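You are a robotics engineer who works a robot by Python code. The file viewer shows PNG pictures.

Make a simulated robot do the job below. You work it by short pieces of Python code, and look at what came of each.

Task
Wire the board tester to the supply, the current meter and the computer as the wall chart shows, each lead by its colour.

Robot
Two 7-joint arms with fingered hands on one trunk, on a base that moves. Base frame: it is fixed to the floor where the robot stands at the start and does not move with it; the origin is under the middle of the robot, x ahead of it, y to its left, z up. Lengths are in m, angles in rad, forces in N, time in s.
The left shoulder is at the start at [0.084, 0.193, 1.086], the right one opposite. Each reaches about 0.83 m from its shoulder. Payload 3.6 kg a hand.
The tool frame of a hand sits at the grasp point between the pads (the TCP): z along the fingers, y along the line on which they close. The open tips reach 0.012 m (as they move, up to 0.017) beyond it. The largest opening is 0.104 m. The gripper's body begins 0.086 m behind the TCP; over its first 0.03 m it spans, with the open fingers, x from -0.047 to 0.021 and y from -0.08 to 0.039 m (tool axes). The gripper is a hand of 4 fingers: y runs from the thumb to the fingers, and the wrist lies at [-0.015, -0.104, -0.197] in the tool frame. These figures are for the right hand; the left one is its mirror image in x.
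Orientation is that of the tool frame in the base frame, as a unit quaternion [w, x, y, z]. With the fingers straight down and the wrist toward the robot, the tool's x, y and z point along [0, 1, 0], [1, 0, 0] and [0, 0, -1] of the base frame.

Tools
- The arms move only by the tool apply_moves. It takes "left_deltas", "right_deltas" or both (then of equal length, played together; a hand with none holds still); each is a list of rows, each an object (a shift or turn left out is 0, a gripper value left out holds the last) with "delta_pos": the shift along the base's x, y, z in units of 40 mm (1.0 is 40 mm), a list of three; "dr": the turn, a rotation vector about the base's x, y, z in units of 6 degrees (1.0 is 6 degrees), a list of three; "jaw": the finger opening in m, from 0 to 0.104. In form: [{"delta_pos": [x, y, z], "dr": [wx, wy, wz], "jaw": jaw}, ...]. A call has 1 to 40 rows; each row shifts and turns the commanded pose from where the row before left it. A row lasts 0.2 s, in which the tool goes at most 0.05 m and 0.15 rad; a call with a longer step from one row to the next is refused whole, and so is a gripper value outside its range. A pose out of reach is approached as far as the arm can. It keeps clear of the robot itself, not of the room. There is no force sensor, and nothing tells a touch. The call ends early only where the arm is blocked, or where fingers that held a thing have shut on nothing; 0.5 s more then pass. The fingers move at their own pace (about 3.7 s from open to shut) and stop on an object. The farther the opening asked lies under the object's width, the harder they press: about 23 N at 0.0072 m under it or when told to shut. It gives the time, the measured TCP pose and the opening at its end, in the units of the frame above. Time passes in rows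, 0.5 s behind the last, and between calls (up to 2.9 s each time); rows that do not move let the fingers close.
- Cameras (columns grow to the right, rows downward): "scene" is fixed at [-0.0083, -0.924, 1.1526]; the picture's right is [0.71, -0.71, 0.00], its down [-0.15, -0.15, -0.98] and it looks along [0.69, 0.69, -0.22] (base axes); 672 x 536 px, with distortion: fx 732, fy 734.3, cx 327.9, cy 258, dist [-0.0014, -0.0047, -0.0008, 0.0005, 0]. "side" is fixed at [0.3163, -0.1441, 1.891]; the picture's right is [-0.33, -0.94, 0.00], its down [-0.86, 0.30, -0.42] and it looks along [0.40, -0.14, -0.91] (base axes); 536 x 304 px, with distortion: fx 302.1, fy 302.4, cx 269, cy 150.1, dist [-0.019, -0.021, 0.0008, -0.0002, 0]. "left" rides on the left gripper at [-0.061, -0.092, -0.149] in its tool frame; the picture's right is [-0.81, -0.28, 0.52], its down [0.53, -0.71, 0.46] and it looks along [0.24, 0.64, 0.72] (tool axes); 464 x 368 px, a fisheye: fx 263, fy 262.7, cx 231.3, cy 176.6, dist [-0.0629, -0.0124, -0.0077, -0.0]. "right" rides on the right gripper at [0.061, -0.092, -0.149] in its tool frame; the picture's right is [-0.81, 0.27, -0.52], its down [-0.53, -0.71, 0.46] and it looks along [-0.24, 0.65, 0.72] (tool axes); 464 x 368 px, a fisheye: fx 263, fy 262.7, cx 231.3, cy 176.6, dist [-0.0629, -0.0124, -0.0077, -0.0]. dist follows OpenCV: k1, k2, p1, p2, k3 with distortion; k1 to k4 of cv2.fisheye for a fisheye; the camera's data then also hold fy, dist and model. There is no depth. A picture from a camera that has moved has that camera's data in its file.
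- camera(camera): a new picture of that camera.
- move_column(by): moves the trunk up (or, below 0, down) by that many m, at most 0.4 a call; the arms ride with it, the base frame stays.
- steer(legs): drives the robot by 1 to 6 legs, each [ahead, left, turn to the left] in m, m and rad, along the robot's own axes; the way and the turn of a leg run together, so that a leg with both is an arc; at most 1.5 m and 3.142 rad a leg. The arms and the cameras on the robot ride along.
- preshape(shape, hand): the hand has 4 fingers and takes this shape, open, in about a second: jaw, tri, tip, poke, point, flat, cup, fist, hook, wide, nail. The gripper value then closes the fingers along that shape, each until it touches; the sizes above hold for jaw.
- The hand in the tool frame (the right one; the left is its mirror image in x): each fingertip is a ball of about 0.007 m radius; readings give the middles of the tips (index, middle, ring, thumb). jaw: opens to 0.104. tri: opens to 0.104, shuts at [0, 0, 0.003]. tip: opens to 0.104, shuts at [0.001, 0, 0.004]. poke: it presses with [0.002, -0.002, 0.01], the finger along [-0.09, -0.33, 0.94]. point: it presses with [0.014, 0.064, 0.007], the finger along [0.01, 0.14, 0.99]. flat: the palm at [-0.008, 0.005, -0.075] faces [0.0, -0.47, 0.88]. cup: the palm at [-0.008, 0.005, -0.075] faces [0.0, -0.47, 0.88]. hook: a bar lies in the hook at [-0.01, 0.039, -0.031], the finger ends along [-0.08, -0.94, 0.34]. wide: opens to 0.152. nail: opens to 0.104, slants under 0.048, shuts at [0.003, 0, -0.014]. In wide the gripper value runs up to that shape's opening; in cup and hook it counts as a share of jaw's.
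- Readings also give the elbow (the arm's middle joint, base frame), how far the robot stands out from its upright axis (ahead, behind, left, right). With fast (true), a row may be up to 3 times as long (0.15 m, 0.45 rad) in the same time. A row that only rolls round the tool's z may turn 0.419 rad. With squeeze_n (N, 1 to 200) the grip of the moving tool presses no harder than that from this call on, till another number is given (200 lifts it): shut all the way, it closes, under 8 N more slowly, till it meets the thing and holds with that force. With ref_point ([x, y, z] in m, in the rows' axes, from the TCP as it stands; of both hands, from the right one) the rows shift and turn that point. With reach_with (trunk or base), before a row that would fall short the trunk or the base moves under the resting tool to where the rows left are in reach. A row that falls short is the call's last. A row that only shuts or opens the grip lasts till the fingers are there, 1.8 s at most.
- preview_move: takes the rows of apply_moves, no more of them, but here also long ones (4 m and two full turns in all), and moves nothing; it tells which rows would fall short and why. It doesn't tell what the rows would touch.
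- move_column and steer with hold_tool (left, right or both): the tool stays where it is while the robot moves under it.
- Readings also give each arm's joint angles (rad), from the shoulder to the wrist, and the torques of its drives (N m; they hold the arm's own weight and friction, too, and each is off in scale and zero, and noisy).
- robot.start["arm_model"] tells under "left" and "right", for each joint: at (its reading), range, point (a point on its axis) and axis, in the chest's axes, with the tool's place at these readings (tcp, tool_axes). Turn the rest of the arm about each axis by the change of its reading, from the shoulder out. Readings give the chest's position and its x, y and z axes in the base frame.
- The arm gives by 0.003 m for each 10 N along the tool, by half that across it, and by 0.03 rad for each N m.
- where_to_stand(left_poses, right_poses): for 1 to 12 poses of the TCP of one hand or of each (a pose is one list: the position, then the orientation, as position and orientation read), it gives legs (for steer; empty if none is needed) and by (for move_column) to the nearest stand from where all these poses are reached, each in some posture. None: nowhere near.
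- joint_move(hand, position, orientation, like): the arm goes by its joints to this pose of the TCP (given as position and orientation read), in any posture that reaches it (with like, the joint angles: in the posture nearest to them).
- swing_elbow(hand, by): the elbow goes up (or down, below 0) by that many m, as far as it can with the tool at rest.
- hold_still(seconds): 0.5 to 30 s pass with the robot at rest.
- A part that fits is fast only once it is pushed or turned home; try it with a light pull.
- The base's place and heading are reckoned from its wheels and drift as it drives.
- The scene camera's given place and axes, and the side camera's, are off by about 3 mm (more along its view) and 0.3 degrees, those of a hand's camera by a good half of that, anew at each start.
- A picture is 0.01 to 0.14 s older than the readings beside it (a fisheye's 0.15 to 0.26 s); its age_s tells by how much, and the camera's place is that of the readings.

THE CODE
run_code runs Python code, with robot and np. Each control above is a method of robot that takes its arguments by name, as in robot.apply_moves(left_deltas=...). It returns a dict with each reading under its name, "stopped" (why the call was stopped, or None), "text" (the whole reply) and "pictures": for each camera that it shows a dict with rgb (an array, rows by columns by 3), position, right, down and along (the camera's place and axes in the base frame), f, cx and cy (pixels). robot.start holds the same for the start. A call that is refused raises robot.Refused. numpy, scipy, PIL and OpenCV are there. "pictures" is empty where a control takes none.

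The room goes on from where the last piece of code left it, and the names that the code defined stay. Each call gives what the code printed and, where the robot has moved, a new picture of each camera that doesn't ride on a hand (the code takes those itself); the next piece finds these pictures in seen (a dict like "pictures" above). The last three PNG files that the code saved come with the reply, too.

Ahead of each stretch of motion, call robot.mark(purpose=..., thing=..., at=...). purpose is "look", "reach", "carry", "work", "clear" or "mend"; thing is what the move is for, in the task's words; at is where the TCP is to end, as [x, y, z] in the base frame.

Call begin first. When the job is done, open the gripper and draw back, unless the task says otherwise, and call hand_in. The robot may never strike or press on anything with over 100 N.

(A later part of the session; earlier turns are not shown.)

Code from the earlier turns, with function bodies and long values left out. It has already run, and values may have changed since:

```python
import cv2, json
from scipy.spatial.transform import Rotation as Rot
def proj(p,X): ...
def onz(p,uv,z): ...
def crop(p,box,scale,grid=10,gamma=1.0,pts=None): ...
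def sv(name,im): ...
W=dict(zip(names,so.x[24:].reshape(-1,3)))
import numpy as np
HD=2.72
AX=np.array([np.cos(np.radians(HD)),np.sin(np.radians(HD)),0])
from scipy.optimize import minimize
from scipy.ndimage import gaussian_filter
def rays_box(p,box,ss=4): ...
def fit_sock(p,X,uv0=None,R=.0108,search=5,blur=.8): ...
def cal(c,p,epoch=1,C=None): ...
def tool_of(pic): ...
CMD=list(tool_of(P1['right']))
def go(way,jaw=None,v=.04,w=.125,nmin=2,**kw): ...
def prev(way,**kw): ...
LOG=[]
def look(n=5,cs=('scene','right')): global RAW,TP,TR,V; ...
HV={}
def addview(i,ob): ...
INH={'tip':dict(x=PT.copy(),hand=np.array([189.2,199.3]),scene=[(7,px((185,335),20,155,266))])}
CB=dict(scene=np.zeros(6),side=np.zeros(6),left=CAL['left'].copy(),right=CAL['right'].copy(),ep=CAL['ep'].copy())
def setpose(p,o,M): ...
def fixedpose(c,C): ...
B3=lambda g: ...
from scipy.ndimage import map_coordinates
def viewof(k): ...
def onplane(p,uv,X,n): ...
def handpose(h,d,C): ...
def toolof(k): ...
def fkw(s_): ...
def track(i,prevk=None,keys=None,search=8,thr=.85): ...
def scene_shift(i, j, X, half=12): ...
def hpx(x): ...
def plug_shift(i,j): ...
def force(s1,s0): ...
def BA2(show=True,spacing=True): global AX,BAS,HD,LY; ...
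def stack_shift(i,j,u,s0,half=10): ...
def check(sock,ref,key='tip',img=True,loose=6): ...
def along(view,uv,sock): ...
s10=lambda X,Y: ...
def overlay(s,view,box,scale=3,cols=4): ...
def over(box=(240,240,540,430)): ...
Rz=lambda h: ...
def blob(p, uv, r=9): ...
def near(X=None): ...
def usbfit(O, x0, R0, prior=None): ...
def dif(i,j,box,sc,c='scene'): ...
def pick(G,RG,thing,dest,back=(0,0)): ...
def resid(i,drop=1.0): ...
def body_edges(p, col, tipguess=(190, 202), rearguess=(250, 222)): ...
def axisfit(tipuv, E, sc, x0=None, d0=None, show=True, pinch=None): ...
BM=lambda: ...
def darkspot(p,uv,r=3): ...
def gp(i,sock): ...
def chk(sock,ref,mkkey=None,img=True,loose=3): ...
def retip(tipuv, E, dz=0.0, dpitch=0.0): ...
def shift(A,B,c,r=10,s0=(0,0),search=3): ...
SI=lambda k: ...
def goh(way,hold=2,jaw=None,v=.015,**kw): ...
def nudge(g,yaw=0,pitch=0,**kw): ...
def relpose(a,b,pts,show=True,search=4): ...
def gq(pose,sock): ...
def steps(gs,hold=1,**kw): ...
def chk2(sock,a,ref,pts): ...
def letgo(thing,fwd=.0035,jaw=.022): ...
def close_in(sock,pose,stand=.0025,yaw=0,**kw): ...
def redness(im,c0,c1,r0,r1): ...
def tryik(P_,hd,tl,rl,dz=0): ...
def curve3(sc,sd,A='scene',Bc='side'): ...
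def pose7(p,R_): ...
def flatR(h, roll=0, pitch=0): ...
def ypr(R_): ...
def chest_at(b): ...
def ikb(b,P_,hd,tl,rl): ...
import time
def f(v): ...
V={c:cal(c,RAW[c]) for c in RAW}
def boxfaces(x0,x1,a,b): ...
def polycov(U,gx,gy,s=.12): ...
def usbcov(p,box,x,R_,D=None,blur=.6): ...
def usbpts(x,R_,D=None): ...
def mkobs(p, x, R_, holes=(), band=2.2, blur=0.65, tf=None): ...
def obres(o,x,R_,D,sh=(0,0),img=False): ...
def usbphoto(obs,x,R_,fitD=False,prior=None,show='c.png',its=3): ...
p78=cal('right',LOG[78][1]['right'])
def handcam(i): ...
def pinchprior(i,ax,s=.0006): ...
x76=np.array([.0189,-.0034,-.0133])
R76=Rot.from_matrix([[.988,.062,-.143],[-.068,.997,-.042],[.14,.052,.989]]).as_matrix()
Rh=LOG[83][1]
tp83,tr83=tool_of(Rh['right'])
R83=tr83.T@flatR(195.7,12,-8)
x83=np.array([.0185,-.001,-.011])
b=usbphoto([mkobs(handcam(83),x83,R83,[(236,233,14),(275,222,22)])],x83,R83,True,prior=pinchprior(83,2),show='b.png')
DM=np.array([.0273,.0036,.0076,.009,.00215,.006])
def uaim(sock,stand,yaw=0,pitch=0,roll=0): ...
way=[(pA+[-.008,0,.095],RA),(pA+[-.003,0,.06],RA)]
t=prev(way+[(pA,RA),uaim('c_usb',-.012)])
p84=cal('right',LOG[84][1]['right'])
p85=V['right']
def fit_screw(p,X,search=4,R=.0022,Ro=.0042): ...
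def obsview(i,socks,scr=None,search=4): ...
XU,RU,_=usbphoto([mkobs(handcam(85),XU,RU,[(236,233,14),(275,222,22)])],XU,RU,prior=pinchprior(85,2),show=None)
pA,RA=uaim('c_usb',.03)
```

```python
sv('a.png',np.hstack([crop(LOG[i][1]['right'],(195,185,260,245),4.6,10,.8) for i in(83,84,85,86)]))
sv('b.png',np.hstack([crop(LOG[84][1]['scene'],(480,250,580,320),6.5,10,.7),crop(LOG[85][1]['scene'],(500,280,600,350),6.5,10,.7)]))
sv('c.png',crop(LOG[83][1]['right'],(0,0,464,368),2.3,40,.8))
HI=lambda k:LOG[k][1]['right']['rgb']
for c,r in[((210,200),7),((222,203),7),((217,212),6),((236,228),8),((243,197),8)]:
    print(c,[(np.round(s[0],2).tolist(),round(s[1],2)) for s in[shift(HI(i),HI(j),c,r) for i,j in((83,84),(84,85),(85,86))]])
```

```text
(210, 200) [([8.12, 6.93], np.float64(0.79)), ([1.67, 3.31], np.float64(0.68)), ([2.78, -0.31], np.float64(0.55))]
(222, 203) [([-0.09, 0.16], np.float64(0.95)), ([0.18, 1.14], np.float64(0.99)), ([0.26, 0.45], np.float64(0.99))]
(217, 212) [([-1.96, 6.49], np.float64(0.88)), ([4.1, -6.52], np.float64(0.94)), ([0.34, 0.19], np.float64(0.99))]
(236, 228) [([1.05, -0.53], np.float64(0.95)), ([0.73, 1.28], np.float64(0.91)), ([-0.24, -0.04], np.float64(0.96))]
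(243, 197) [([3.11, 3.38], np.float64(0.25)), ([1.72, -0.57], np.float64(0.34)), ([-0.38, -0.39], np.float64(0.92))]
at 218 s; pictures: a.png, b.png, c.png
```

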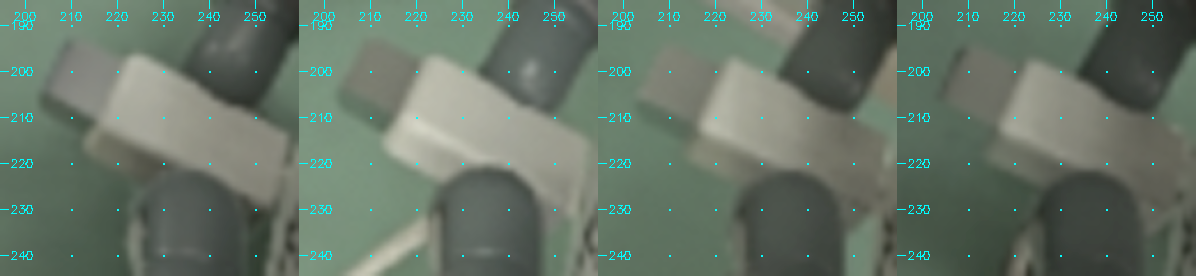

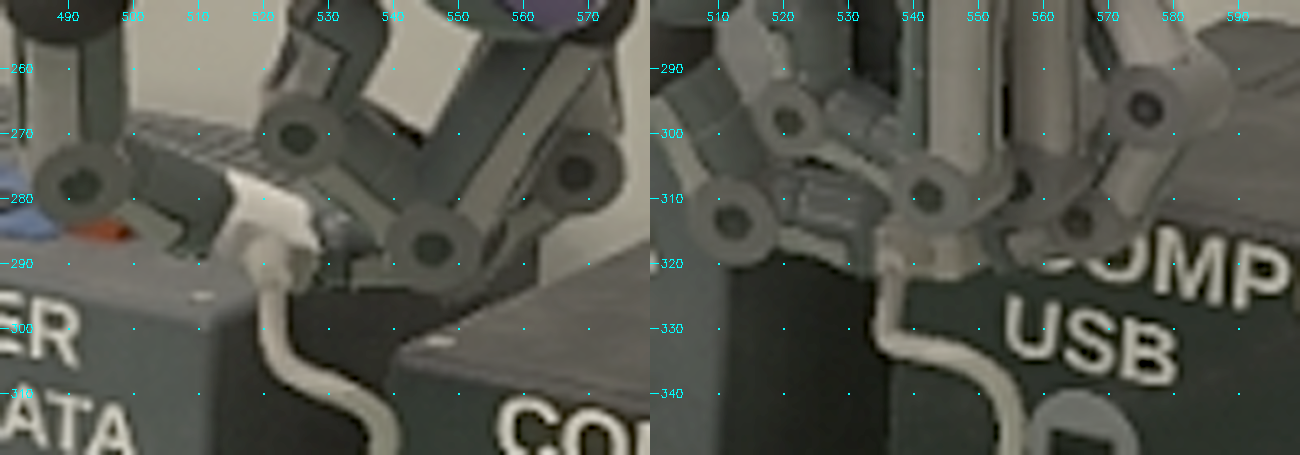

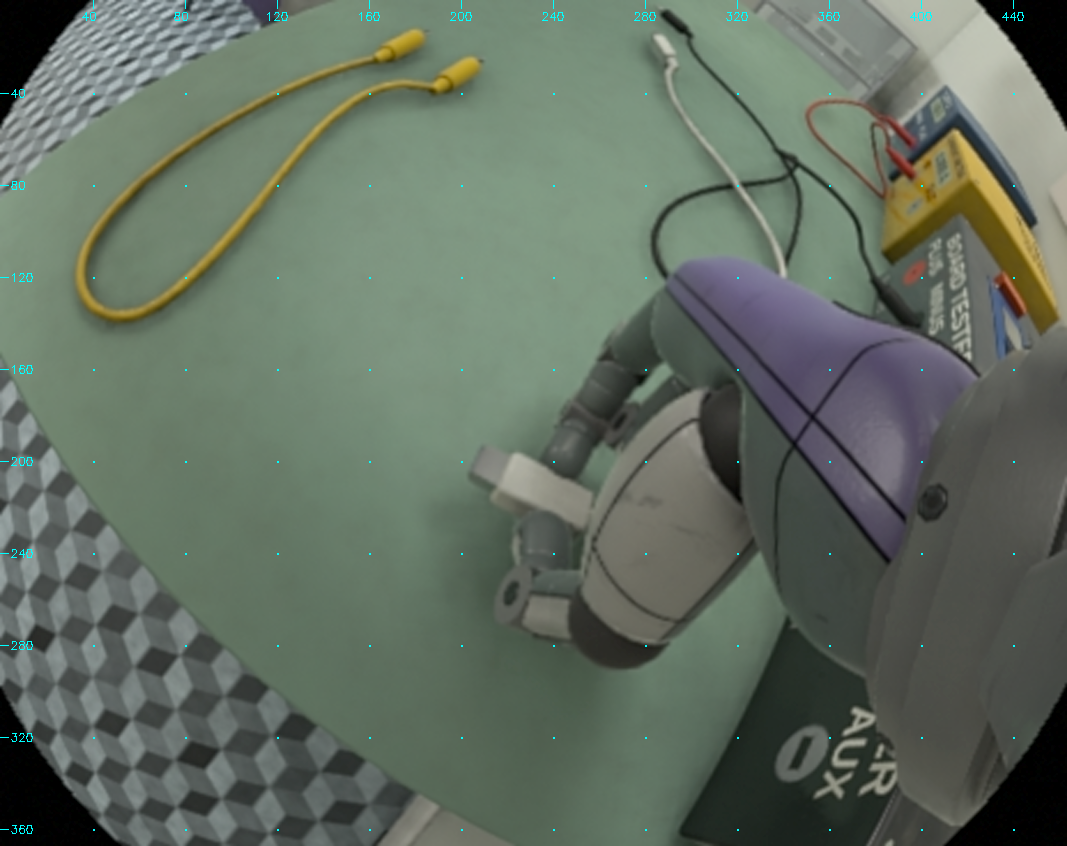

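```python
o86=obsview(86,['t_data'],search=4);p86=cal('right',LOG[86][1]['right'])
for i,pp in((85,p85),(86,p86)):
    for k in('scr_c_bl','scr_c_fr'):
        uv,c=fit_screw(pp,W[k],3,Ro=.0045);print(i,k,np.round(uv,1),np.round(uv-proj(pp,W[k]),1),round(c,2))
print(fit_sock(p86,W['c_usb'],search=3),proj(p86,W['c_usb']))
o83=obsview(83,['c_aux','t_plus'],['scr_t_fl'])
p83=cal('right',LOG[83][1]['right'])
sv('a.png',np.hstack([crop(p85,(0,100,30,130),10,10,.7),crop(p85,(180,100,210,130),10,10,.7),crop(p86,(0,53,30,83),10,10,.7),crop(p86,(213,53,243,83),10,10,.7)]))
sv('b.png',crop(p83,(155,0,225,50),14,10,.8,proj(p83,np.array([W[k] for k in('y1_tip','y2_tip','y1_end','y2_end')]))))
SCW={84:dict(th=(492.3,277.8),rd=(525.3,270.5),rp=(546,287.6),ip=(568,276)),85:dict(th=(512,313.2),rd=(520.6,297.6),rp=(542.4,309.7),ip=(576,295.8),id=(565.2,313.6)),86:dict(th=(513.4,354.2),rd=(522.4,342.4),rp=(542.5,356.2),ip=(575.8,343.4),id=(564.8,359))}
for i in SCW:
    for k in SCW[i]:
        g=LOG[i][1]['scene']['rgb'].astype(float).mean(2);u=np.array(SCW[i][k])
        for it in range(10):
            gx,gy=np.meshgrid(np.arange(int(u[0])-6,int(u[0])+8),np.arange(int(u[1])-6,int(u[1])+8));d=np.hypot(gx-u[0],gy-u[1]);I=g[gy,gx];w=np.clip(np.median(I[(d>3.3)&(d<4.6)])-I,0,None)*np.clip(4-d,0,1);u=np.array([(w*gx).sum(),(w*gy).sum()])/w.sum()
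        SCW[i][k]=u
print({i:{k:np.round(u,2).tolist() for k,u in s.items()} for i,s in SCW.items()})
sv('c.png',crop(LOG[84][1]['scene'],(500,268,540,300),25,5,.8))
```

```text
86 {'t_data': [-1.7, -0.4], 'scr_t_fr': [-2.0, -0.6], 'scr_c_fl': [-2.4, -0.5]}
85 scr_c_bl [  8.8 115.7] [-0.8  2.5] 0.94
85 scr_c_fr [194.4 115.9] [-1.4  1.8] 0.75
86 scr_c_bl [11.4 67.8] [-1.   0.3] 0.83
86 scr_c_fr [228.   68.2] [-2.2 -0.3] 0.69
(array([166.716 , 180.7971]), np.float64(0.215355979799293)) [168.7888 181.0452]
code180:14: RuntimeWarning: invalid value encountered in divide
  dn=lambda m:cv2.resize(gaussian_filter(m.astype(float),.7*4),None,fx=.25,fy=.25,interpolation=cv2.INTER_AREA);m=dn(r<Ro)>.4;T=dn(r<R)[m];T-=T.mean();T/=np.linalg.norm(T)
83 {'c_aux': [3.9, 0.7], 't_plus': [2.0, -0.4]}
{84: {'th': [491.95, 278.26], 'rd': [525.32, 270.83], 'rp': [546.14, 287.79], 'ip': [568.0, 276.13]}, 85: {'th': [512.18, 313.65], 'rd': [520.79, 298.21], 'rp': [542.24, 309.75], 'ip': [575.75, 296.29], 'id': [565.29, 313.35]}, 86: {'th': [513.27, 354.15], 'rd': [522.17, 342.73], 'rp': [542.32, 356.13], 'ip': [575.74, 343.76], 'id': [565.04, 358.75]}}
at 218 s; pictures: a.png, b.png, c.png
```

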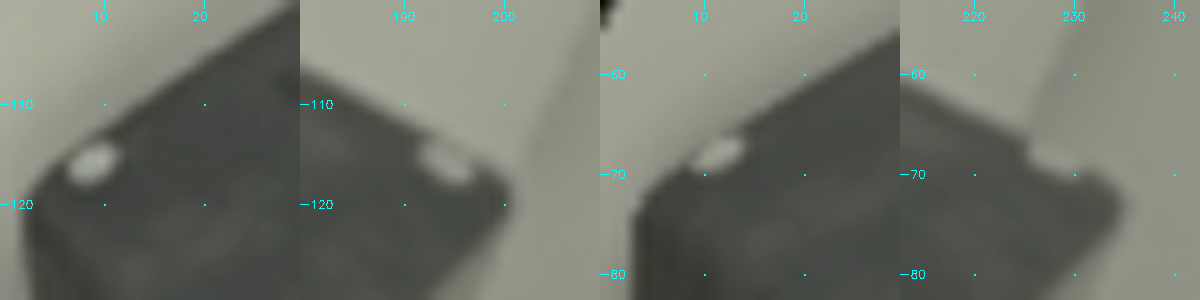

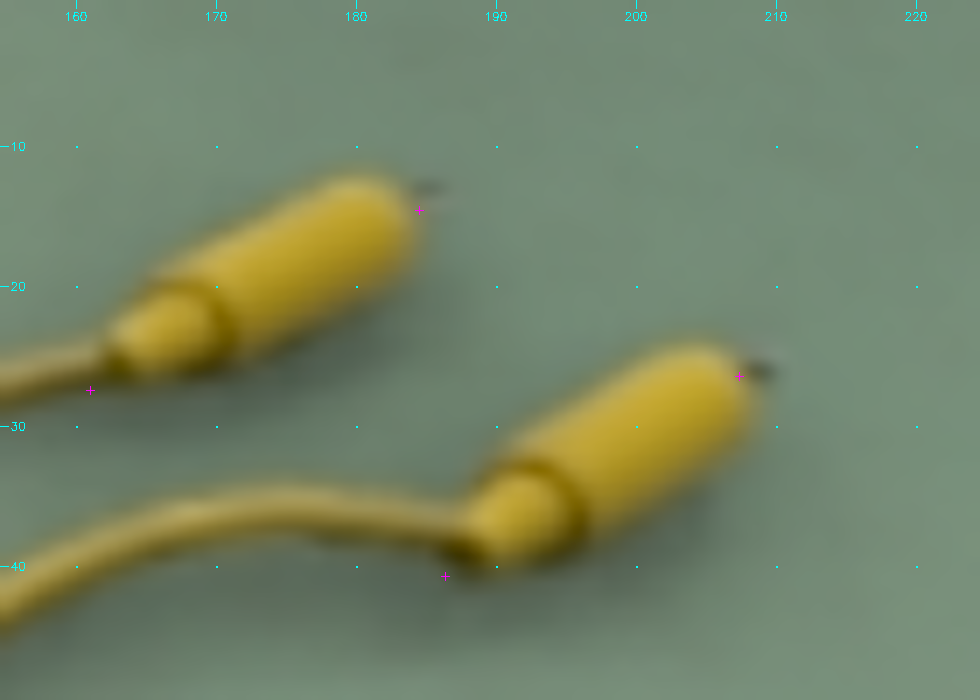

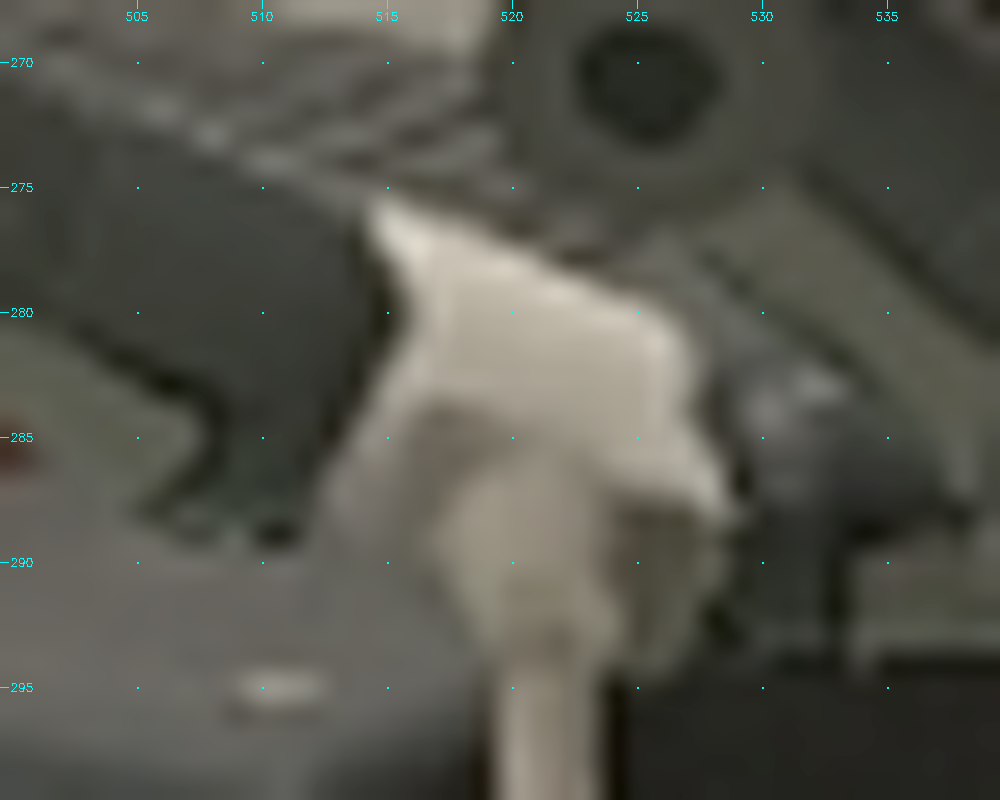

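```python
HV[85]['ob'].update(scr_c_bl=(np.array([8.8,115.7]),.25),scr_c_fr=(np.array([194.2,115.8]),.3))
o86.update(scr_c_bl=(np.array([11.4,67.9]),.25),scr_c_fr=(np.array([228.1,68.7]),.35),c_usb=(np.array([166.72,180.8]),.35));addview(86,o86)
o83.update(y1_tip=(np.array([209.3,25.8]),.5),y2_tip=(np.array([186,13.2]),.5));addview(83,o83)
for k,x0 in dict(th=(-.008,-.036,-.018),rd=(-.036,0,-.04),rp=(-.036,.025,-.025),ip=(-.003,.04,-.037)).items():
    INH['u'+k]=dict(x=np.array(x0),prior=(np.array(x0),.01),scene=[(i,SCW[i][k]) for i in(84,85,86)],ss=.25 if k[0]=='r' else .5)
BA2(False);print(resid(83),resid(84),resid(85),resid(86));ps=viewof('scene')
for k in('th','rd','rp','ip'): print(k,np.round(INH['u'+k]['x']*1e3,1),[np.round(proj(ps,toolof(i)[0]+toolof(i)[1]@INH['u'+k]['x'])-SCW[i][k],2).tolist() for i in(84,85,86)])
def scv(i): return setpose(LOG[i][1]['scene'],*fixedpose('scene',CB))
HH=[(236,233,14),(275,222,22)]
def rep(X,R_,i):
    tp,tr=toolof(i);T=X+DM[3]*R_[:,0];print('  tip in tool',np.round(T*1e3,2),'pinch pt',np.round((X-.015*R_[:,0])*1e3,2),'as at 86: ypr',ypr(toolof(86)[1]@R_),'sock-tip',np.round(BM()@(W['c_usb']-toolof(86)[0]-toolof(86)[1]@T)*1e3,2))
x0=np.array([.0178,.0003,-.0108])
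F83=usbphoto([mkobs(handcam(83),x0,RU,HH),mkobs(scv(83),x0,RU,[(568.5,393.5,6.5),(562,385,3)],tf=toolof(83),blur=.6)],x0,RU,show='a.png');rep(*F83[:2],83)
F84=usbphoto([mkobs(handcam(84),x0,RU,HH),mkobs(scv(84),x0,RU,[(509.5,280.5,7),(520.7,290,5),(521.5,295,4),(532.5,284.5,6.3)],tf=toolof(84),blur=.6)],x0,RU,show='b.png');rep(*F84[:2],84)
for i in(83,84,85,86):
    Fi=usbphoto([mkobs(handcam(i),*F84[:2],HH)],*F84[:2],prior=lambda x,R_:np.array([((x-.015*R_[:,0])[2]-(F84[0]-.015*F84[1][:,0])[2])/.0002]),show='c.png');rep(*Fi[:2],i)
```

```text
{'c_aux': [-0.1, -0.2], 't_plus': [-0.1, 0.1], 'y1_tip': [-0.2, -0.0], 'y2_tip': [-0.0, 0.5]} {'c_usb': [-0.1, -0.1], 'c_aux': [0.1, -0.2], 't_data': [0.0, -0.0], 'scr_t_fr': [-0.0, 0.1], 'scr_c_fl': [-0.1, 0.2], 'scr_c_fr': [-0.0, -0.0], 'scr_t_br': [-0.0, 0.1], 'scr_c_bl': [0.1, -0.1], 'scr_c_br': [-0.0, -0.0]} {'c_usb': [0.3, -0.2], 't_data': [-0.1, 0.2], 'scr_t_fr': [-0.2, -0.3], 'scr_c_fl': [0.1, -0.0], 'scr_c_bl': [-0.1, 0.1], 'scr_c_fr': [0.1, -0.1]} {'t_data': [0.0, -0.1], 'scr_t_fr': [-0.2, -0.0], 'scr_c_fl': [0.1, 0.2], 'scr_c_bl': [0.0, -0.0], 'scr_c_fr': [0.2, -0.2], 'c_usb': [0.2, 0.1]}
th [ -9.  -34.4 -19.1] [[-0.06, 0.15], [0.04, -0.21], [-0.02, 0.05]]
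rd [-32.3  -8.4 -47. ] [[-0.01, 0.0], [0.13, -0.13], [-0.13, 0.12]]
rp [-37.4  15.9 -34.9] [[-0.03, 0.04], [0.12, -0.11], [-0.11, 0.06]]
ip [ -5.9  42.8 -37.1] [[-0.06, 0.07], [0.13, -0.21], [-0.11, 0.12]]
x [ 17.77   0.59 -10.14] moved [-0.03  0.29  0.66] [ 0.   1.5 -1.1] sd [0.08 0.1  0.14 0.33 0.61 0.42] D [27.3   3.6   7.6   9.    2.15  6.  ] [np.float64(5.1), np.float64(11.6)]
  tip in tool [26.65  0.92 -8.71] pinch pt [  2.97   0.05 -12.52] as at 86: ypr [ 4.1  1.7 -0.2] sock-tip [29.45 -1.42 -3.76]
x [17.67  1.4  -8.78] moved [-0.13  1.1   2.02] [1.7 0.6 1.6] sd [0.1  0.12 0.17 0.56 0.45 0.32] D [27.3   3.6   7.6   9.    2.15  6.  ] [np.float64(4.0), np.float64(12.8)]
  tip in tool [26.5  2.1 -7.2] pinch pt [  2.94   0.24 -11.4 ] as at 86: ypr [1.6 1.  2. ] sock-tip [29.25 -0.05 -2.43]
x [17.5   1.36 -8.91] moved [-0.17 -0.04 -0.14] [-1.9  1.3 -2.2] sd [0.1  0.13 0.18 0.39 0.63 0.41] D [27.3   3.6   7.6   9.    2.15  6.  ] [np.float64(5.0)]
  tip in tool [26.39  1.76 -7.55] pinch pt [  2.69   0.69 -11.18] as at 86: ypr [ 3.7  2.1 -0.3] sock-tip [29.44 -0.42 -2.7 ]
x [17.67  1.45 -8.66] moved [0.01 0.05 0.12] [ 0.3 -0.3  0.4] sd [0.13 0.13 0.19 0.58 0.43 0.29] D [27.3   3.6   7.6   9.    2.15  6.  ] [4]
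  tip in tool [26.49  2.21 -7.04] pinch pt [  2.97   0.2  -11.36] as at 86: ypr [1.2 0.8 2.3] sock-tip [29.22  0.09 -2.29]
x [17.08  1.   -8.43] moved [-0.58 -0.4   0.34] [-1.4 -1.1 -1.7] sd [0.14 0.16 0.24 0.53 0.78 0.47] D [27.3   3.6   7.6   9.    2.15  6.  ] [np.float64(4.9)]
  tip in tool [25.9   1.48 -6.71] pinch pt [  2.38   0.21 -11.31] as at 86: ypr [ 2.9 -0.1  0.2] sock-tip [29.77 -0.55 -1.75]
x [17.13  0.61 -9.06] moved [-0.54 -0.79 -0.29] [-1.7  0.7 -2.1] sd [0.1  0.15 0.2  0.5  0.63 0.46] D [27.3   3.6   7.6   9.    2.15  6.  ] [np.float64(4.3)]
  tip in tool [26.    1.03 -7.62] pinch pt [  2.34  -0.09 -11.47] as at 86: ypr [ 3.5  1.6 -0.1] sock-tip [29.87 -1.12 -2.59]
at 218 s; pictures: a.png, b.png, c.png
```

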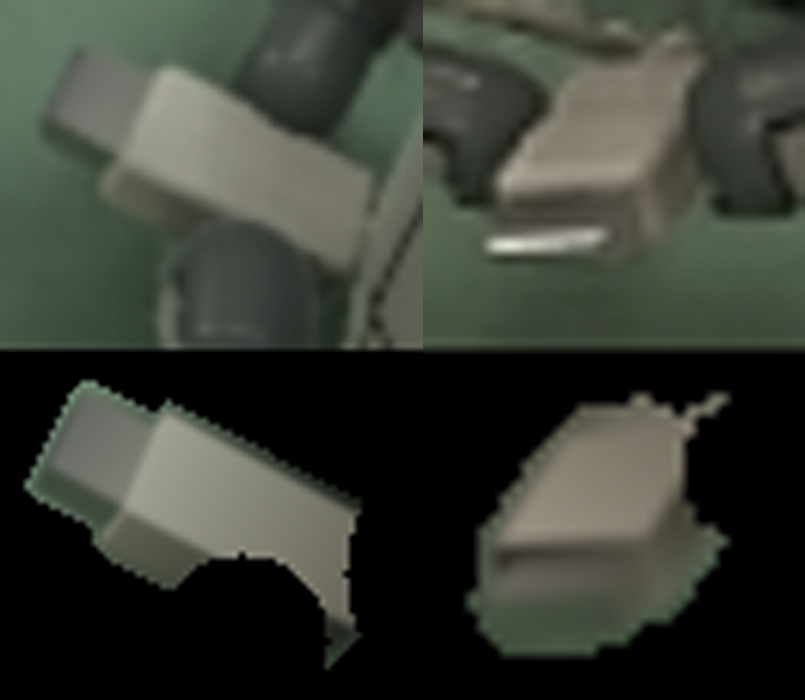

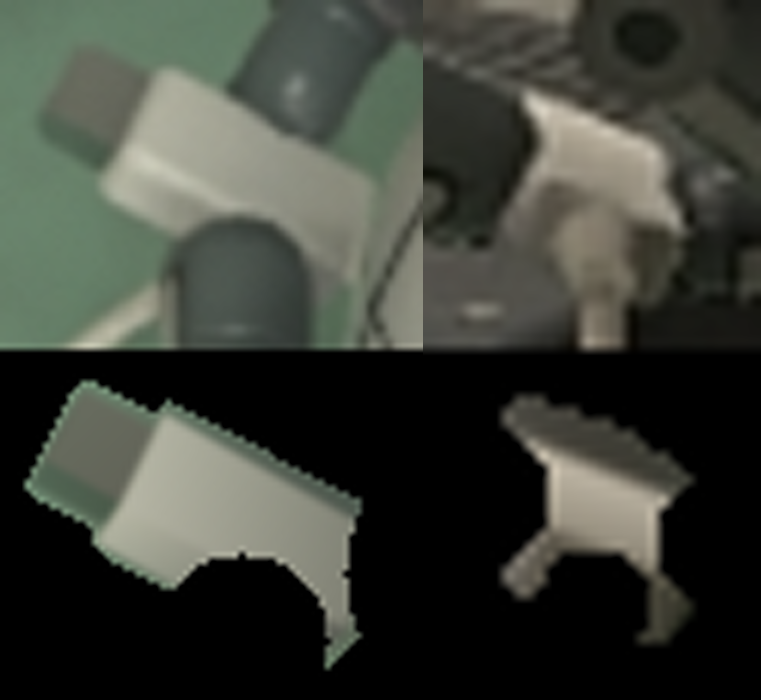

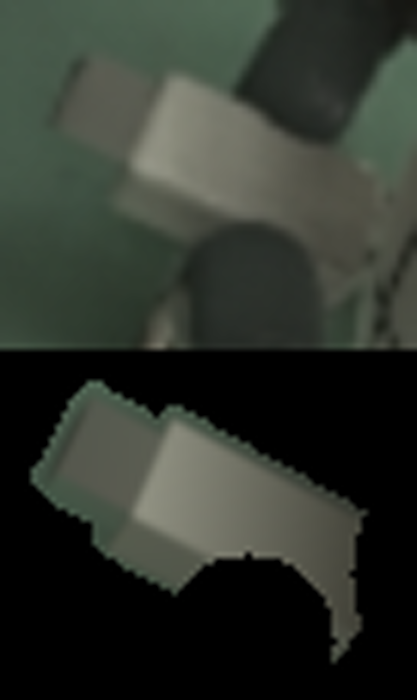

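```python
def wire(p,box,sc,X,R_,tf=None,gamma=.7,D=None):
    if tf is not None: X,R_=tf[0]+tf[1]@X,tf[1]@R_
    im=crop(p,box,sc,5,gamma);D=DM if D is None else D;oc=R_.T@(np.array(p['position'])-X)
    for c,n in boxfaces(-D[0],0,D[1],D[2])+boxfaces(0,D[3],D[4],D[5]):
        if (oc-c[0])@n>0:
            U=(proj(p,X+c@R_.T)-box[:2]+.5)*sc-.5;cv2.polylines(im,[np.round(U).astype(np.int32)],True,(255,0,255),1)
    u=(proj(p,X-.037*R_[:,0])-box[:2]+.5)*sc-.5;cv2.drawMarker(im,tuple(np.round(u).astype(int)),(255,0,0),0,9,1)
    return im
sv('a.png',np.hstack([wire(scv(85),(528,300,560,330),20,*Fi[:2],toolof(85)),wire(scv(86),(528,345,560,375),20,*Fi[:2],toolof(86))]))
sv('b.png',np.hstack([wire(scv(84),(505,270,537,300),20,*F84[:2],toolof(84)),wire(scv(83),(538,380,570,410),20,*F83[:2],toolof(83))]))
sv('c.png',wire(handcam(86),(195,185,260,240),16,*Fi[:2]))
```

```text
at 218 s; pictures: a.png, b.png, c.png
```

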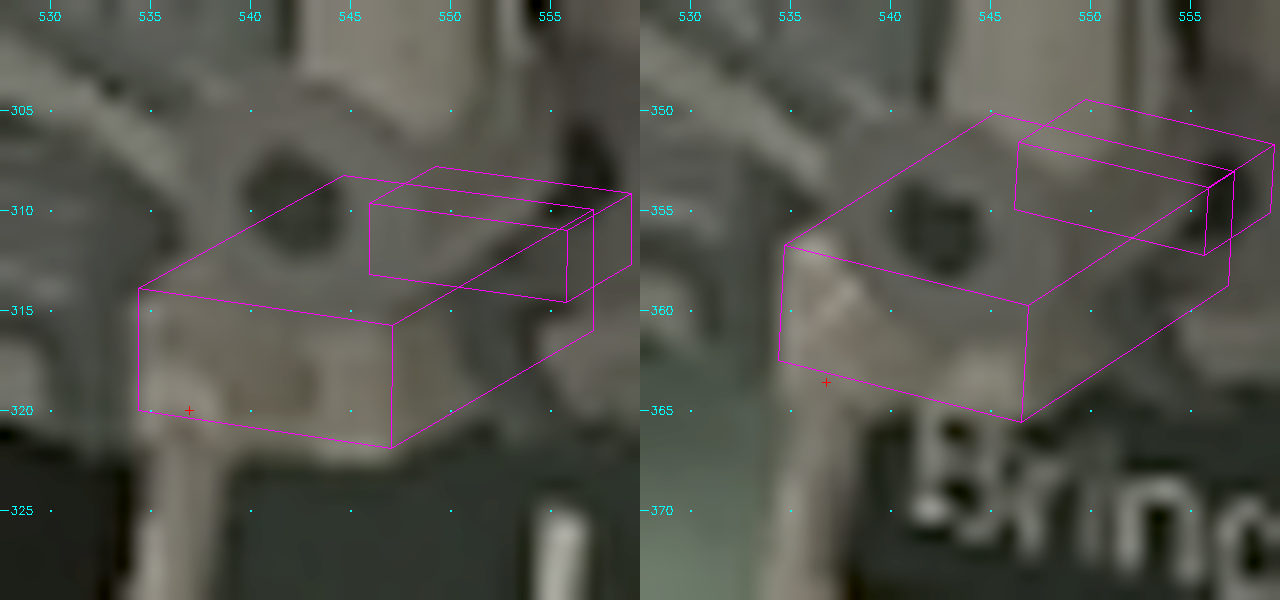

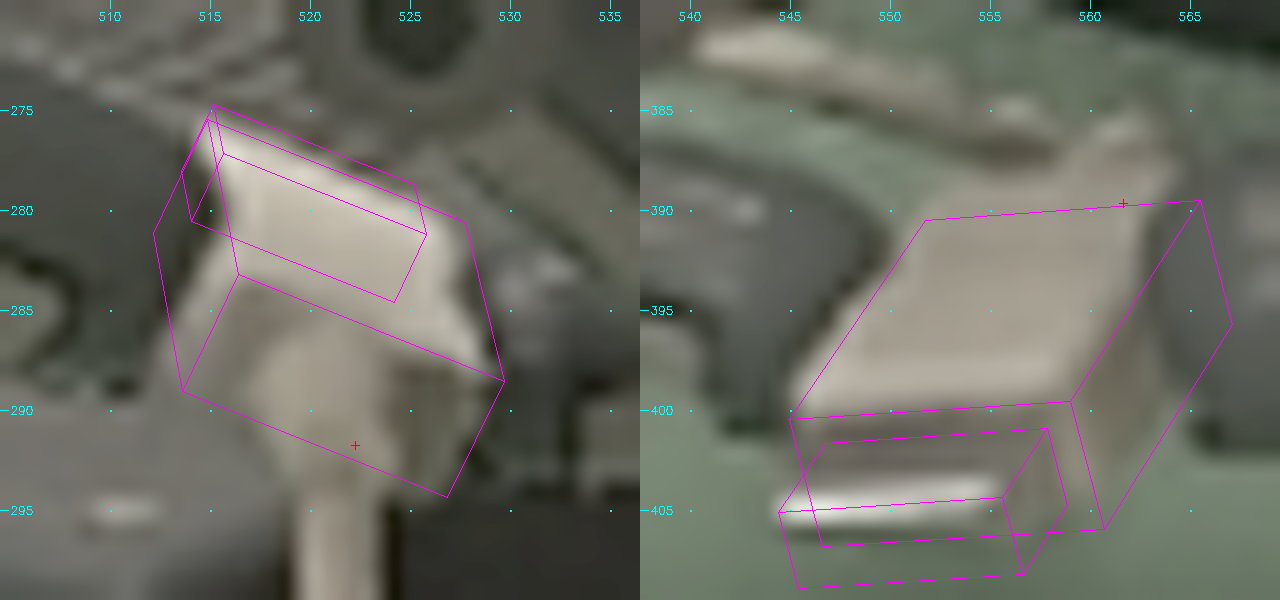

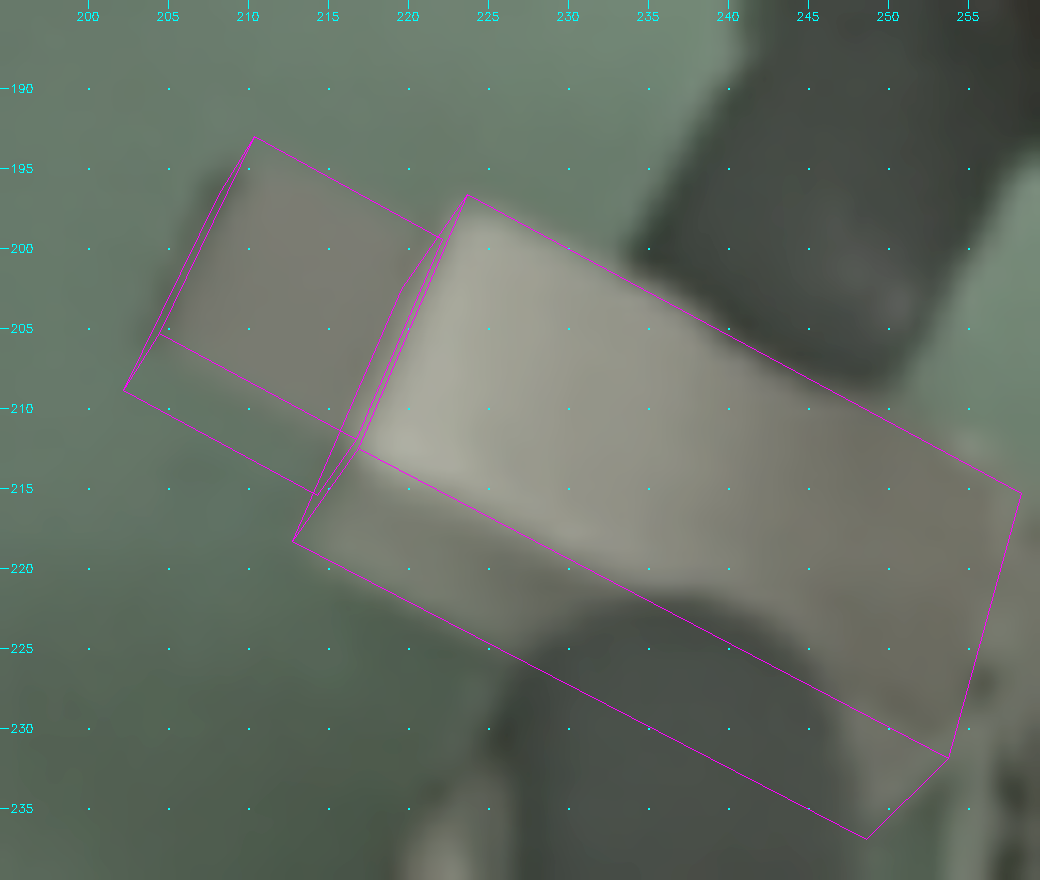

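```python
DR=np.array([.028,.004,.008,.009,.0022,.006,.0012])
def rbox(o,d,c,h,r,pix):
    # rays against a rounded box: coverage, normal, depth
    o=o-c;t=-(d@o);hi=h-r
    def sd(t):
        P=o+t[:,None]*d;q=np.abs(P)-hi;qp=np.maximum(q,0);return np.sqrt((qp*qp).sum(1))+np.minimum(q.max(1),0)-r,qp*np.sign(P)
    a=t-.018;b=t+.018
    for i in range(13):
        m=(a+b)/2;up=sd(m+2e-6)[0]>sd(m-2e-6)[0];b=np.where(up,m,b);a=np.where(up,a,m)
    tm=(a+b)/2;cov=np.clip(.5-sd(tm)[0]/pix,0,1);t=tm-.03
    for i in range(9):
        s,n=sd(t);n/=np.linalg.norm(n,axis=1)[:,None]+1e-12;t=np.minimum(t+s/np.maximum(-(n*d).sum(1),.03),tm)
    s,n=sd(t);return cov,n/(np.linalg.norm(n,axis=1)[:,None]+1e-12),t
def mko(p,x,R_,holes=(),band=2.2,blur=.65,tf=None):
    o=mkobs(p,x,R_,holes,band,blur,tf);b=o['box'];d=rays_box(p,b);d=cv2.resize(d,None,fx=.75,fy=.75,interpolation=cv2.INTER_LINEAR) if (b[2]-b[0])<45 else cv2.resize(d,None,fx=.5,fy=.5,interpolation=cv2.INTER_AREA)
    o['k']=d.shape[1]//(b[2]-b[0]);o['sh']=d.shape[:2];o['ang']=np.linalg.norm(d[3,4]-d[3,3]);o['d']=(d/np.linalg.norm(d,axis=2)[...,None]).reshape(-1,3);return o
def obr(o,x,R_,D,img=False):
    if o['tf'] is not None: x,R_=o['tf'][0]+o['tf'][1]@x,o['tf'][1]@R_
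    oc=R_.T@(np.array(o['p']['position'])-x);d=o['d']@R_;pix=o['ang']*np.linalg.norm(oc)
    c1,n1,t1=rbox(oc,d,np.array([-D[0]/2,0,0]),np.array([D[0]/2,D[1],D[2]]),D[6],pix);c2,n2,t2=rbox(oc,d,np.array([D[3]/2-.001,0,0]),np.array([D[3]/2+.001,D[4],D[5]]),.0005,pix)
    f=np.clip(.5+(t1-t2)/pix,0,1);w1=c1*(1-f*c2);w2=c2*(1-(1-f)*c1)
    Cc=np.concatenate([w[:,None]*np.c_[np.maximum(n,0),np.minimum(n,0)]**2 for w,n in((w1,n1),(w2,n2))]+[w[:,None]*abs(n*n[:,[1,2,0]]) for w,n in((w1,n1),(w2,n2))],1).reshape(*o['sh'],-1).astype(np.float32)
    k=o['k'];C=gaussian_filter(Cc,(o['blur']*k*.9,o['blur']*k*.9,0)).reshape(o['sh'][0]//k,k,o['sh'][1]//k,k,-1).mean((1,3))[o['m']].astype(float);Ce=C[:,12:];C=C[:,:12];bg=1-C.sum(1);a,b=o['a'],o['b']
    A=np.c_[C,bg,Ce,C*a[:,None],C*b[:,None],bg*a,bg*b,bg*a*a,bg*a*b,bg*b*b];lam=np.r_[[.01]*13,[.1]*6,[.3]*24,[.05]*5];w=o['w'][:,None];I=o['I']-o['I'].mean(0)
    c=np.linalg.solve((A*w).T@(A*w)+np.diag(lam),(A*w).T@(I*w));e=I-A@c
    if img:
        im=np.zeros(o['m'].shape+(3,));im[o['m']]=A@c+o['I'].mean(0);return np.clip(im,0,255).astype(np.uint8)
    return e
def ufit(obs,x,R_,fitD=False,prior=None,show='c.png',its=3):
    v=np.zeros(13 if fitD else 6);un=lambda v:(x+v[:3]*1e-3,Rot.from_rotvec(v[3:6]*.03).as_matrix()@R_,DR+(v[6:]*1e-3 if fitD else 0))
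    for it in range(its):
        for o in obs:
            e=np.linalg.norm(obr(o,*un(v)),axis=1);o['s']=max(np.median(e),4);o['w']=1/np.sqrt(1+(e/(2.5*o['s']))**2)
        def f(v):
            r=[(obr(o,*un(v))*o['w'][:,None]/o['s']/3).ravel() for o in obs]+[v[:3]/5,v[3:6]/5,v[6:]/.5]
            if prior: r.append(prior(*un(v)[:2]))
            return np.concatenate(r)
        for k in range(2):
            r=f(v);J=np.array([(f(v+.05*e)-r)/.05 for e in np.eye(len(v))]).T;v=v-np.linalg.solve(J.T@J,J.T@r)
    sd=np.sqrt(np.diag(np.linalg.inv(J.T@J)));X,Rr,D=un(v);print('x',np.round(X*1e3,2),'sd',np.round(sd*np.r_[1,1,1,1.72,1.72,1.72,[1]*(len(v)-6)],2),np.round(D*1e3,2) if fitD else '',[round(float(o['s']),1) for o in obs])
    if show:
        rows=[]
        for o in obs:
            b=o['box'];im=np.vstack([o['p']['rgb'][b[1]:b[3],b[0]:b[2]],obr(o,X,Rr,D,img=True)]);rows.append(cv2.resize(im,(int(im.shape[1]*700/im.shape[0]),700),interpolation=cv2.INTER_CUBIC))
        sv(show,np.hstack(rows))
    return X,Rr,D
t0=time.time()
pz=lambda z,s=.0002:(lambda x,R_:np.array([((x-.015*R_[:,0])[2]-z)/s]))
x78=np.array([.6753,-.5768,.8083]);R78=flatR(195.2,35,-6)
a=ufit([mko(p78,x78,R78,[(188,187,7)])],x78,R78,True,prior=lambda x,R_:np.array([(x[2]-.8083)/.0005]),show='a.png');print(ypr(a[1]))
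a=ufit([mko(handcam(76),x76,R76,[(236,231,14),(275,222,22),(243,196,10.5)])],x76,R76,True,prior=pinchprior(76,1),show=None)
for i in(83,84,85,86):
    a=ufit([mko(handcam(i),*F84[:2],HH+[(245,200,9.5)])],*F84[:2],True,prior=pz(-.0114),show='c.png' if i==86 else 'b.png');rep(*a[:2],i)
print(time.time()-t0)
```

```text
x [ 675.   -576.83  808.14] sd [0.17 0.14 0.31 0.98 0.87 0.32 0.26 0.14 0.12 0.14 0.12 0.16 0.19] [27.72  4.09  7.8   8.62  2.12  6.06  1.54] [4.2]
[-164.7   -4.1   33.2]
x [ 19.17  -3.63 -12.48] sd [0.16 0.17 0.27 1.72 0.83 0.64 0.31 0.14 0.24 0.16 0.14 0.22 0.16] [28.3   5.07  8.19  9.04  2.26  6.11  2.84] [4.2]
x [17.92  1.28 -9.02] sd [0.11 0.13 0.15 2.04 0.69 0.57 0.17 0.23 0.21 0.14 0.17 0.15 0.15] [27.85  4.65  7.85  8.51  2.38  5.96  2.06] [4.0]
  tip in tool [26.8   1.75 -7.62] pinch pt [  3.12   0.51 -11.35] as at 86: ypr [ 3.2  2.  -3.4] sock-tip [29.05 -0.47 -2.84]
x [18.    1.42 -8.83] sd [0.11 0.11 0.14 1.52 0.32 0.41 0.14 0.14 0.2  0.24 0.2  0.21 0.13] [28.31  4.42  7.98  8.74  2.38  6.27  1.92] [4.0]
  tip in tool [26.83  2.2  -7.29] pinch pt [  3.27   0.12 -11.4 ] as at 86: ypr [1.1 1.3 4.7] sock-tip [28.94  0.02 -2.59]
x [17.3   1.25 -7.78] sd [0.17 0.18 0.27 2.76 0.9  0.75 0.27 0.24 0.31 0.28 0.29 0.3  0.19] [28.08  4.14  7.92  9.01  2.36  6.02  1.65] [4.0]
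  tip in tool [26.02  1.78 -5.64] pinch pt [  2.75   0.35 -11.34] as at 86: ypr [ 2.1 -2.7 -2.6] sock-tip [29.43 -0.11 -0.79]
x [17.48  1.   -8.38] sd [0.12 0.15 0.18 2.24 0.7  0.76 0.17 0.2  0.28 0.13 0.28 0.28 0.18] [28.12  3.98  8.16  8.7   2.09  5.94  1.63] [4.0]
  tip in tool [26.29  1.49 -6.6 ] pinch pt [  2.81   0.17 -11.36] as at 86: ypr [ 2.7 -0.5  0.3] sock-tip [29.37 -0.55 -1.72]
68.80302286148071
at 218 s; pictures: a.png, b.png, c.png
```

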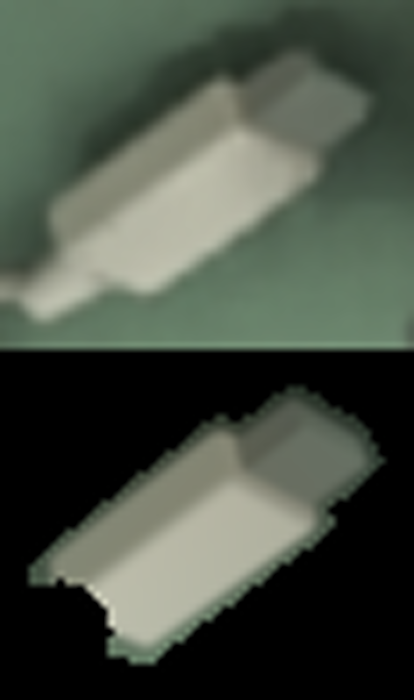

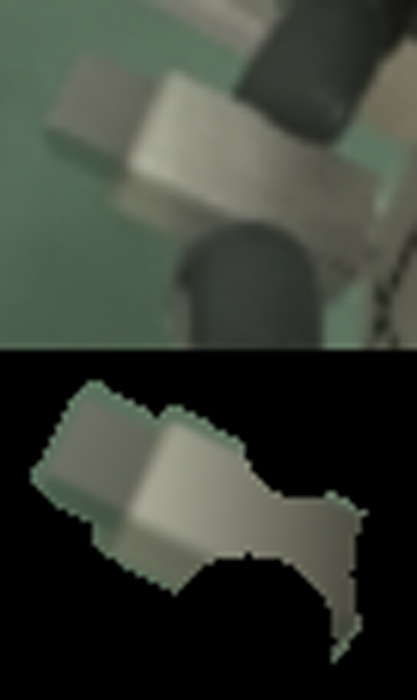

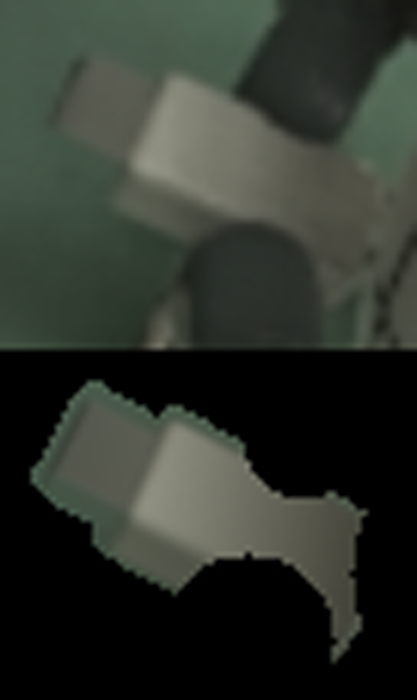

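```python
DR=np.array([.028,.0041,.008,.0087,.00225,.006,.0016]);DM=DR[:6].copy();H3=HH+[(245,200,9.5)];x0,R0_=a[:2]
G83=ufit([mko(handcam(83),x0,R0_,H3),mko(scv(83),x0,R0_,[(568.5,393.5,7),(561,386,3.5),(544,393,6.5),(541,400,3)],tf=toolof(83),blur=.6)],x0,R0_,show='a.png');rep(*G83[:2],83)
G84=ufit([mko(handcam(84),x0,R0_,H3),mko(scv(84),x0,R0_,[(509.5,280.5,7),(520.7,290,5),(521.5,295,4),(532.5,284.5,6.3)],tf=toolof(84),blur=.6)],x0,R0_,show='b.png');rep(*G84[:2],84)
for i in(83,84,85,86):
    g_=ufit([mko(handcam(i),x0,R0_,H3)],x0,R0_,show=None);rep(*g_[:2],i)
G86=ufit([mko(handcam(85),x0,R0_,H3),mko(handcam(86),x0,R0_,H3),mko(scv(85),x0,R0_,[(543,308,8.5),(556,310,11),(537,322,3.5),(540,318,3),(531,316,3)],tf=toolof(85),blur=.6)],x0,R0_,show='c.png');rep(*G86[:2],86)
```

```text
x [17.79  1.34 -8.94] sd [0.06 0.09 0.08 0.77 0.6  0.5 ]  [4.2, 5.9]
  tip in tool [26.37  1.69 -7.56] pinch pt [  2.99   0.72 -11.32] as at 86: ypr [ 3.8  1.7 -0.5] sock-tip [29.47 -0.48 -2.7 ]
x [17.91  1.44 -8.78] sd [0.04 0.08 0.1  0.55 0.57 0.46]  [4.0, 10.1]
  tip in tool [26.45  2.1  -7.27] pinch pt [  3.18   0.31 -11.39] as at 86: ypr [1.7 1.1 4.6] sock-tip [29.31 -0.05 -2.49]
x [17.78  1.46 -8.77] sd [0.08 0.13 0.18 0.95 0.77 0.53]  [4.2]
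  tip in tool [26.38  1.75 -7.52] pinch pt [  2.94   0.95 -10.93] as at 86: ypr [ 4.4  2.5 -1.7] sock-tip [29.44 -0.42 -2.67]
x [17.84  1.39 -8.9 ] sd [0.03 0.08 0.12 0.62 0.83 0.57]  [4.0]
  tip in tool [26.38  2.07 -7.37] pinch pt [  3.12   0.21 -11.53] as at 86: ypr [1.6 1.  4.4] sock-tip [29.4  -0.09 -2.57]
x [17.37  1.03 -7.91] sd [0.12 0.13 0.18 0.89 0.54 0.38]  [4.0]
  tip in tool [25.83  1.43 -5.92] pinch pt [  2.79   0.35 -11.35] as at 86: ypr [ 2.9 -2.4 -2.2] sock-tip [29.7  -0.48 -0.96]
x [17.48  0.82 -8.34] sd [0.09 0.15 0.17 0.97 0.81 0.49]  [4.0]
  tip in tool [25.97  1.13 -6.48] pinch pt [  2.83   0.29 -11.55] as at 86: ypr [ 3.7 -1.5 -2.4] sock-tip [29.68 -0.87 -1.49]
x [17.4   1.05 -8.  ] sd [0.07 0.12 0.16 0.71 0.5  0.32]  [4.0, 4.0, 5.6]
  tip in tool [25.9   1.39 -6.18] pinch pt [  2.75   0.45 -11.14] as at 86: ypr [ 3.5 -1.2 -2.4] sock-tip [29.68 -0.56 -1.23]
at 218 s; pictures: a.png, b.png, c.png
```

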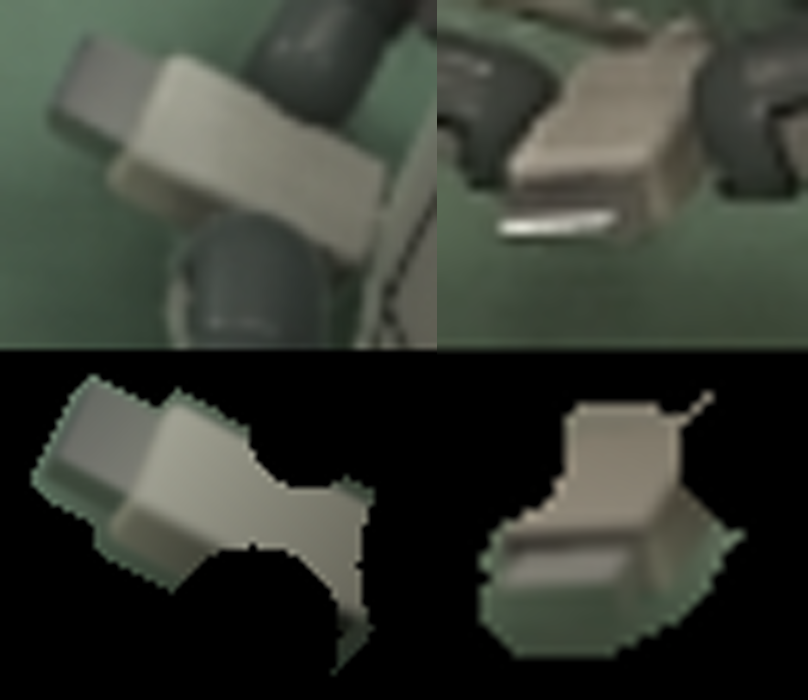

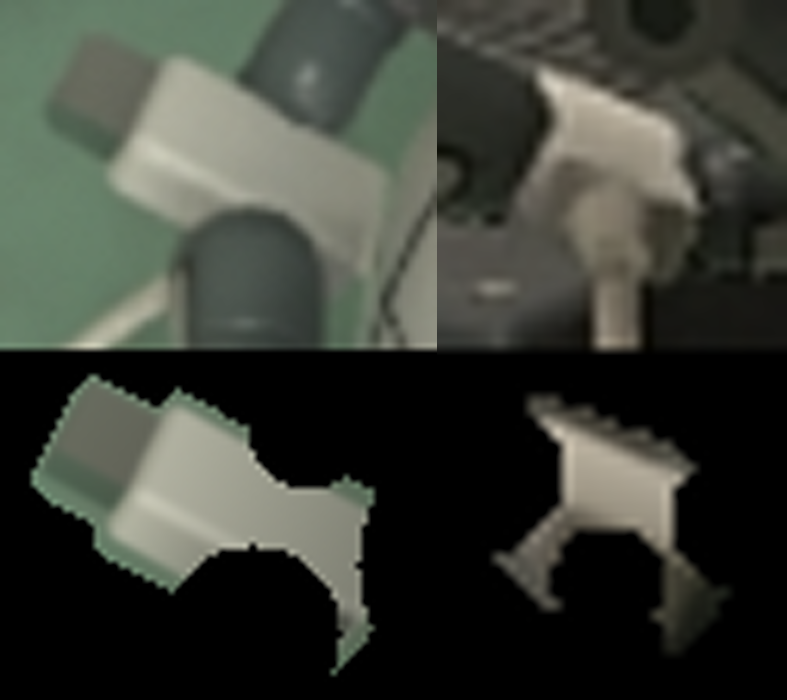

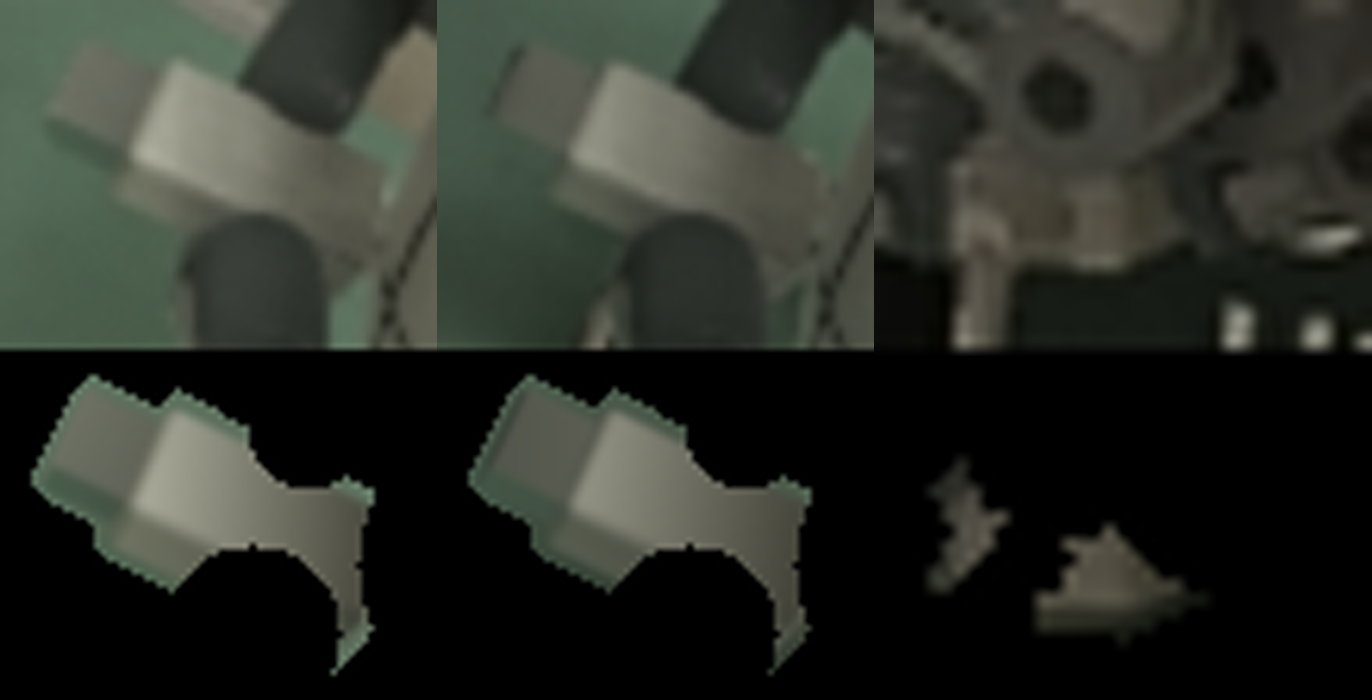

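```python
XU=np.array([.01745,.0009,-.0082]);RU=Rot.from_matrix(np.array([G86[1],g_[1],G83[1]])).mean([1,1,.4]).as_matrix()
def uclose(sock,pose,stand=.003,**kw):
    tp,tr=pose;p_,R_=uaim(sock,stand);return goh([(CMD[0]+p_-tp,R_@tr.T@CMD[1])],**kw)
robot.mark(purpose='work',thing='white lead into computer USB',at=uaim('c_usb',-.009)[0].tolist())
uclose('c_usb',toolof(86),v=.012)
look(8,('scene','right'));i=len(LOG)-1;print(i)
sv('a.png',crop(V['right'],(0,0,464,368),2.3,40,.7))
sv('b.png',crop(V['scene'],(520,310,620,410),10,10,.6))
g_=ufit([mko(handcam(i),XU,RU,H3)],XU,RU,show='c.png');print((g_[0]+DM[3]*g_[1][:,0])*1e3)
```

```text
t 219.8 stopped None pos [0.7798, -0.522, 0.8322] w 0.0113 q [-0.478, 2.058, 0.595, 1.595, 1.047, -1.363, 2.365] tips [0.0023, 0.0127, -0.0142] [0.0017, -0.0138, -0.0148] tq [13.12, 3.91, 8.81, -0.9, -0.7, -0.37, 0.06] chest [0.2234, -0.0938, 1.0982]
tool [ 0.7823 -0.5223  0.8319] -cmd mm [ 1.3  1.2 -1.1] deg [-0.13 -0.03 -0.15] read-tool [-2.5  0.3  0.3]
87
x [17.29  0.93 -7.79] sd [0.1  0.15 0.22 0.86 0.77 0.48]  [4.0]
[25.733   1.175  -5.7189]
at 220 s; pictures: scene, side, a.png, b.png, c.png
```

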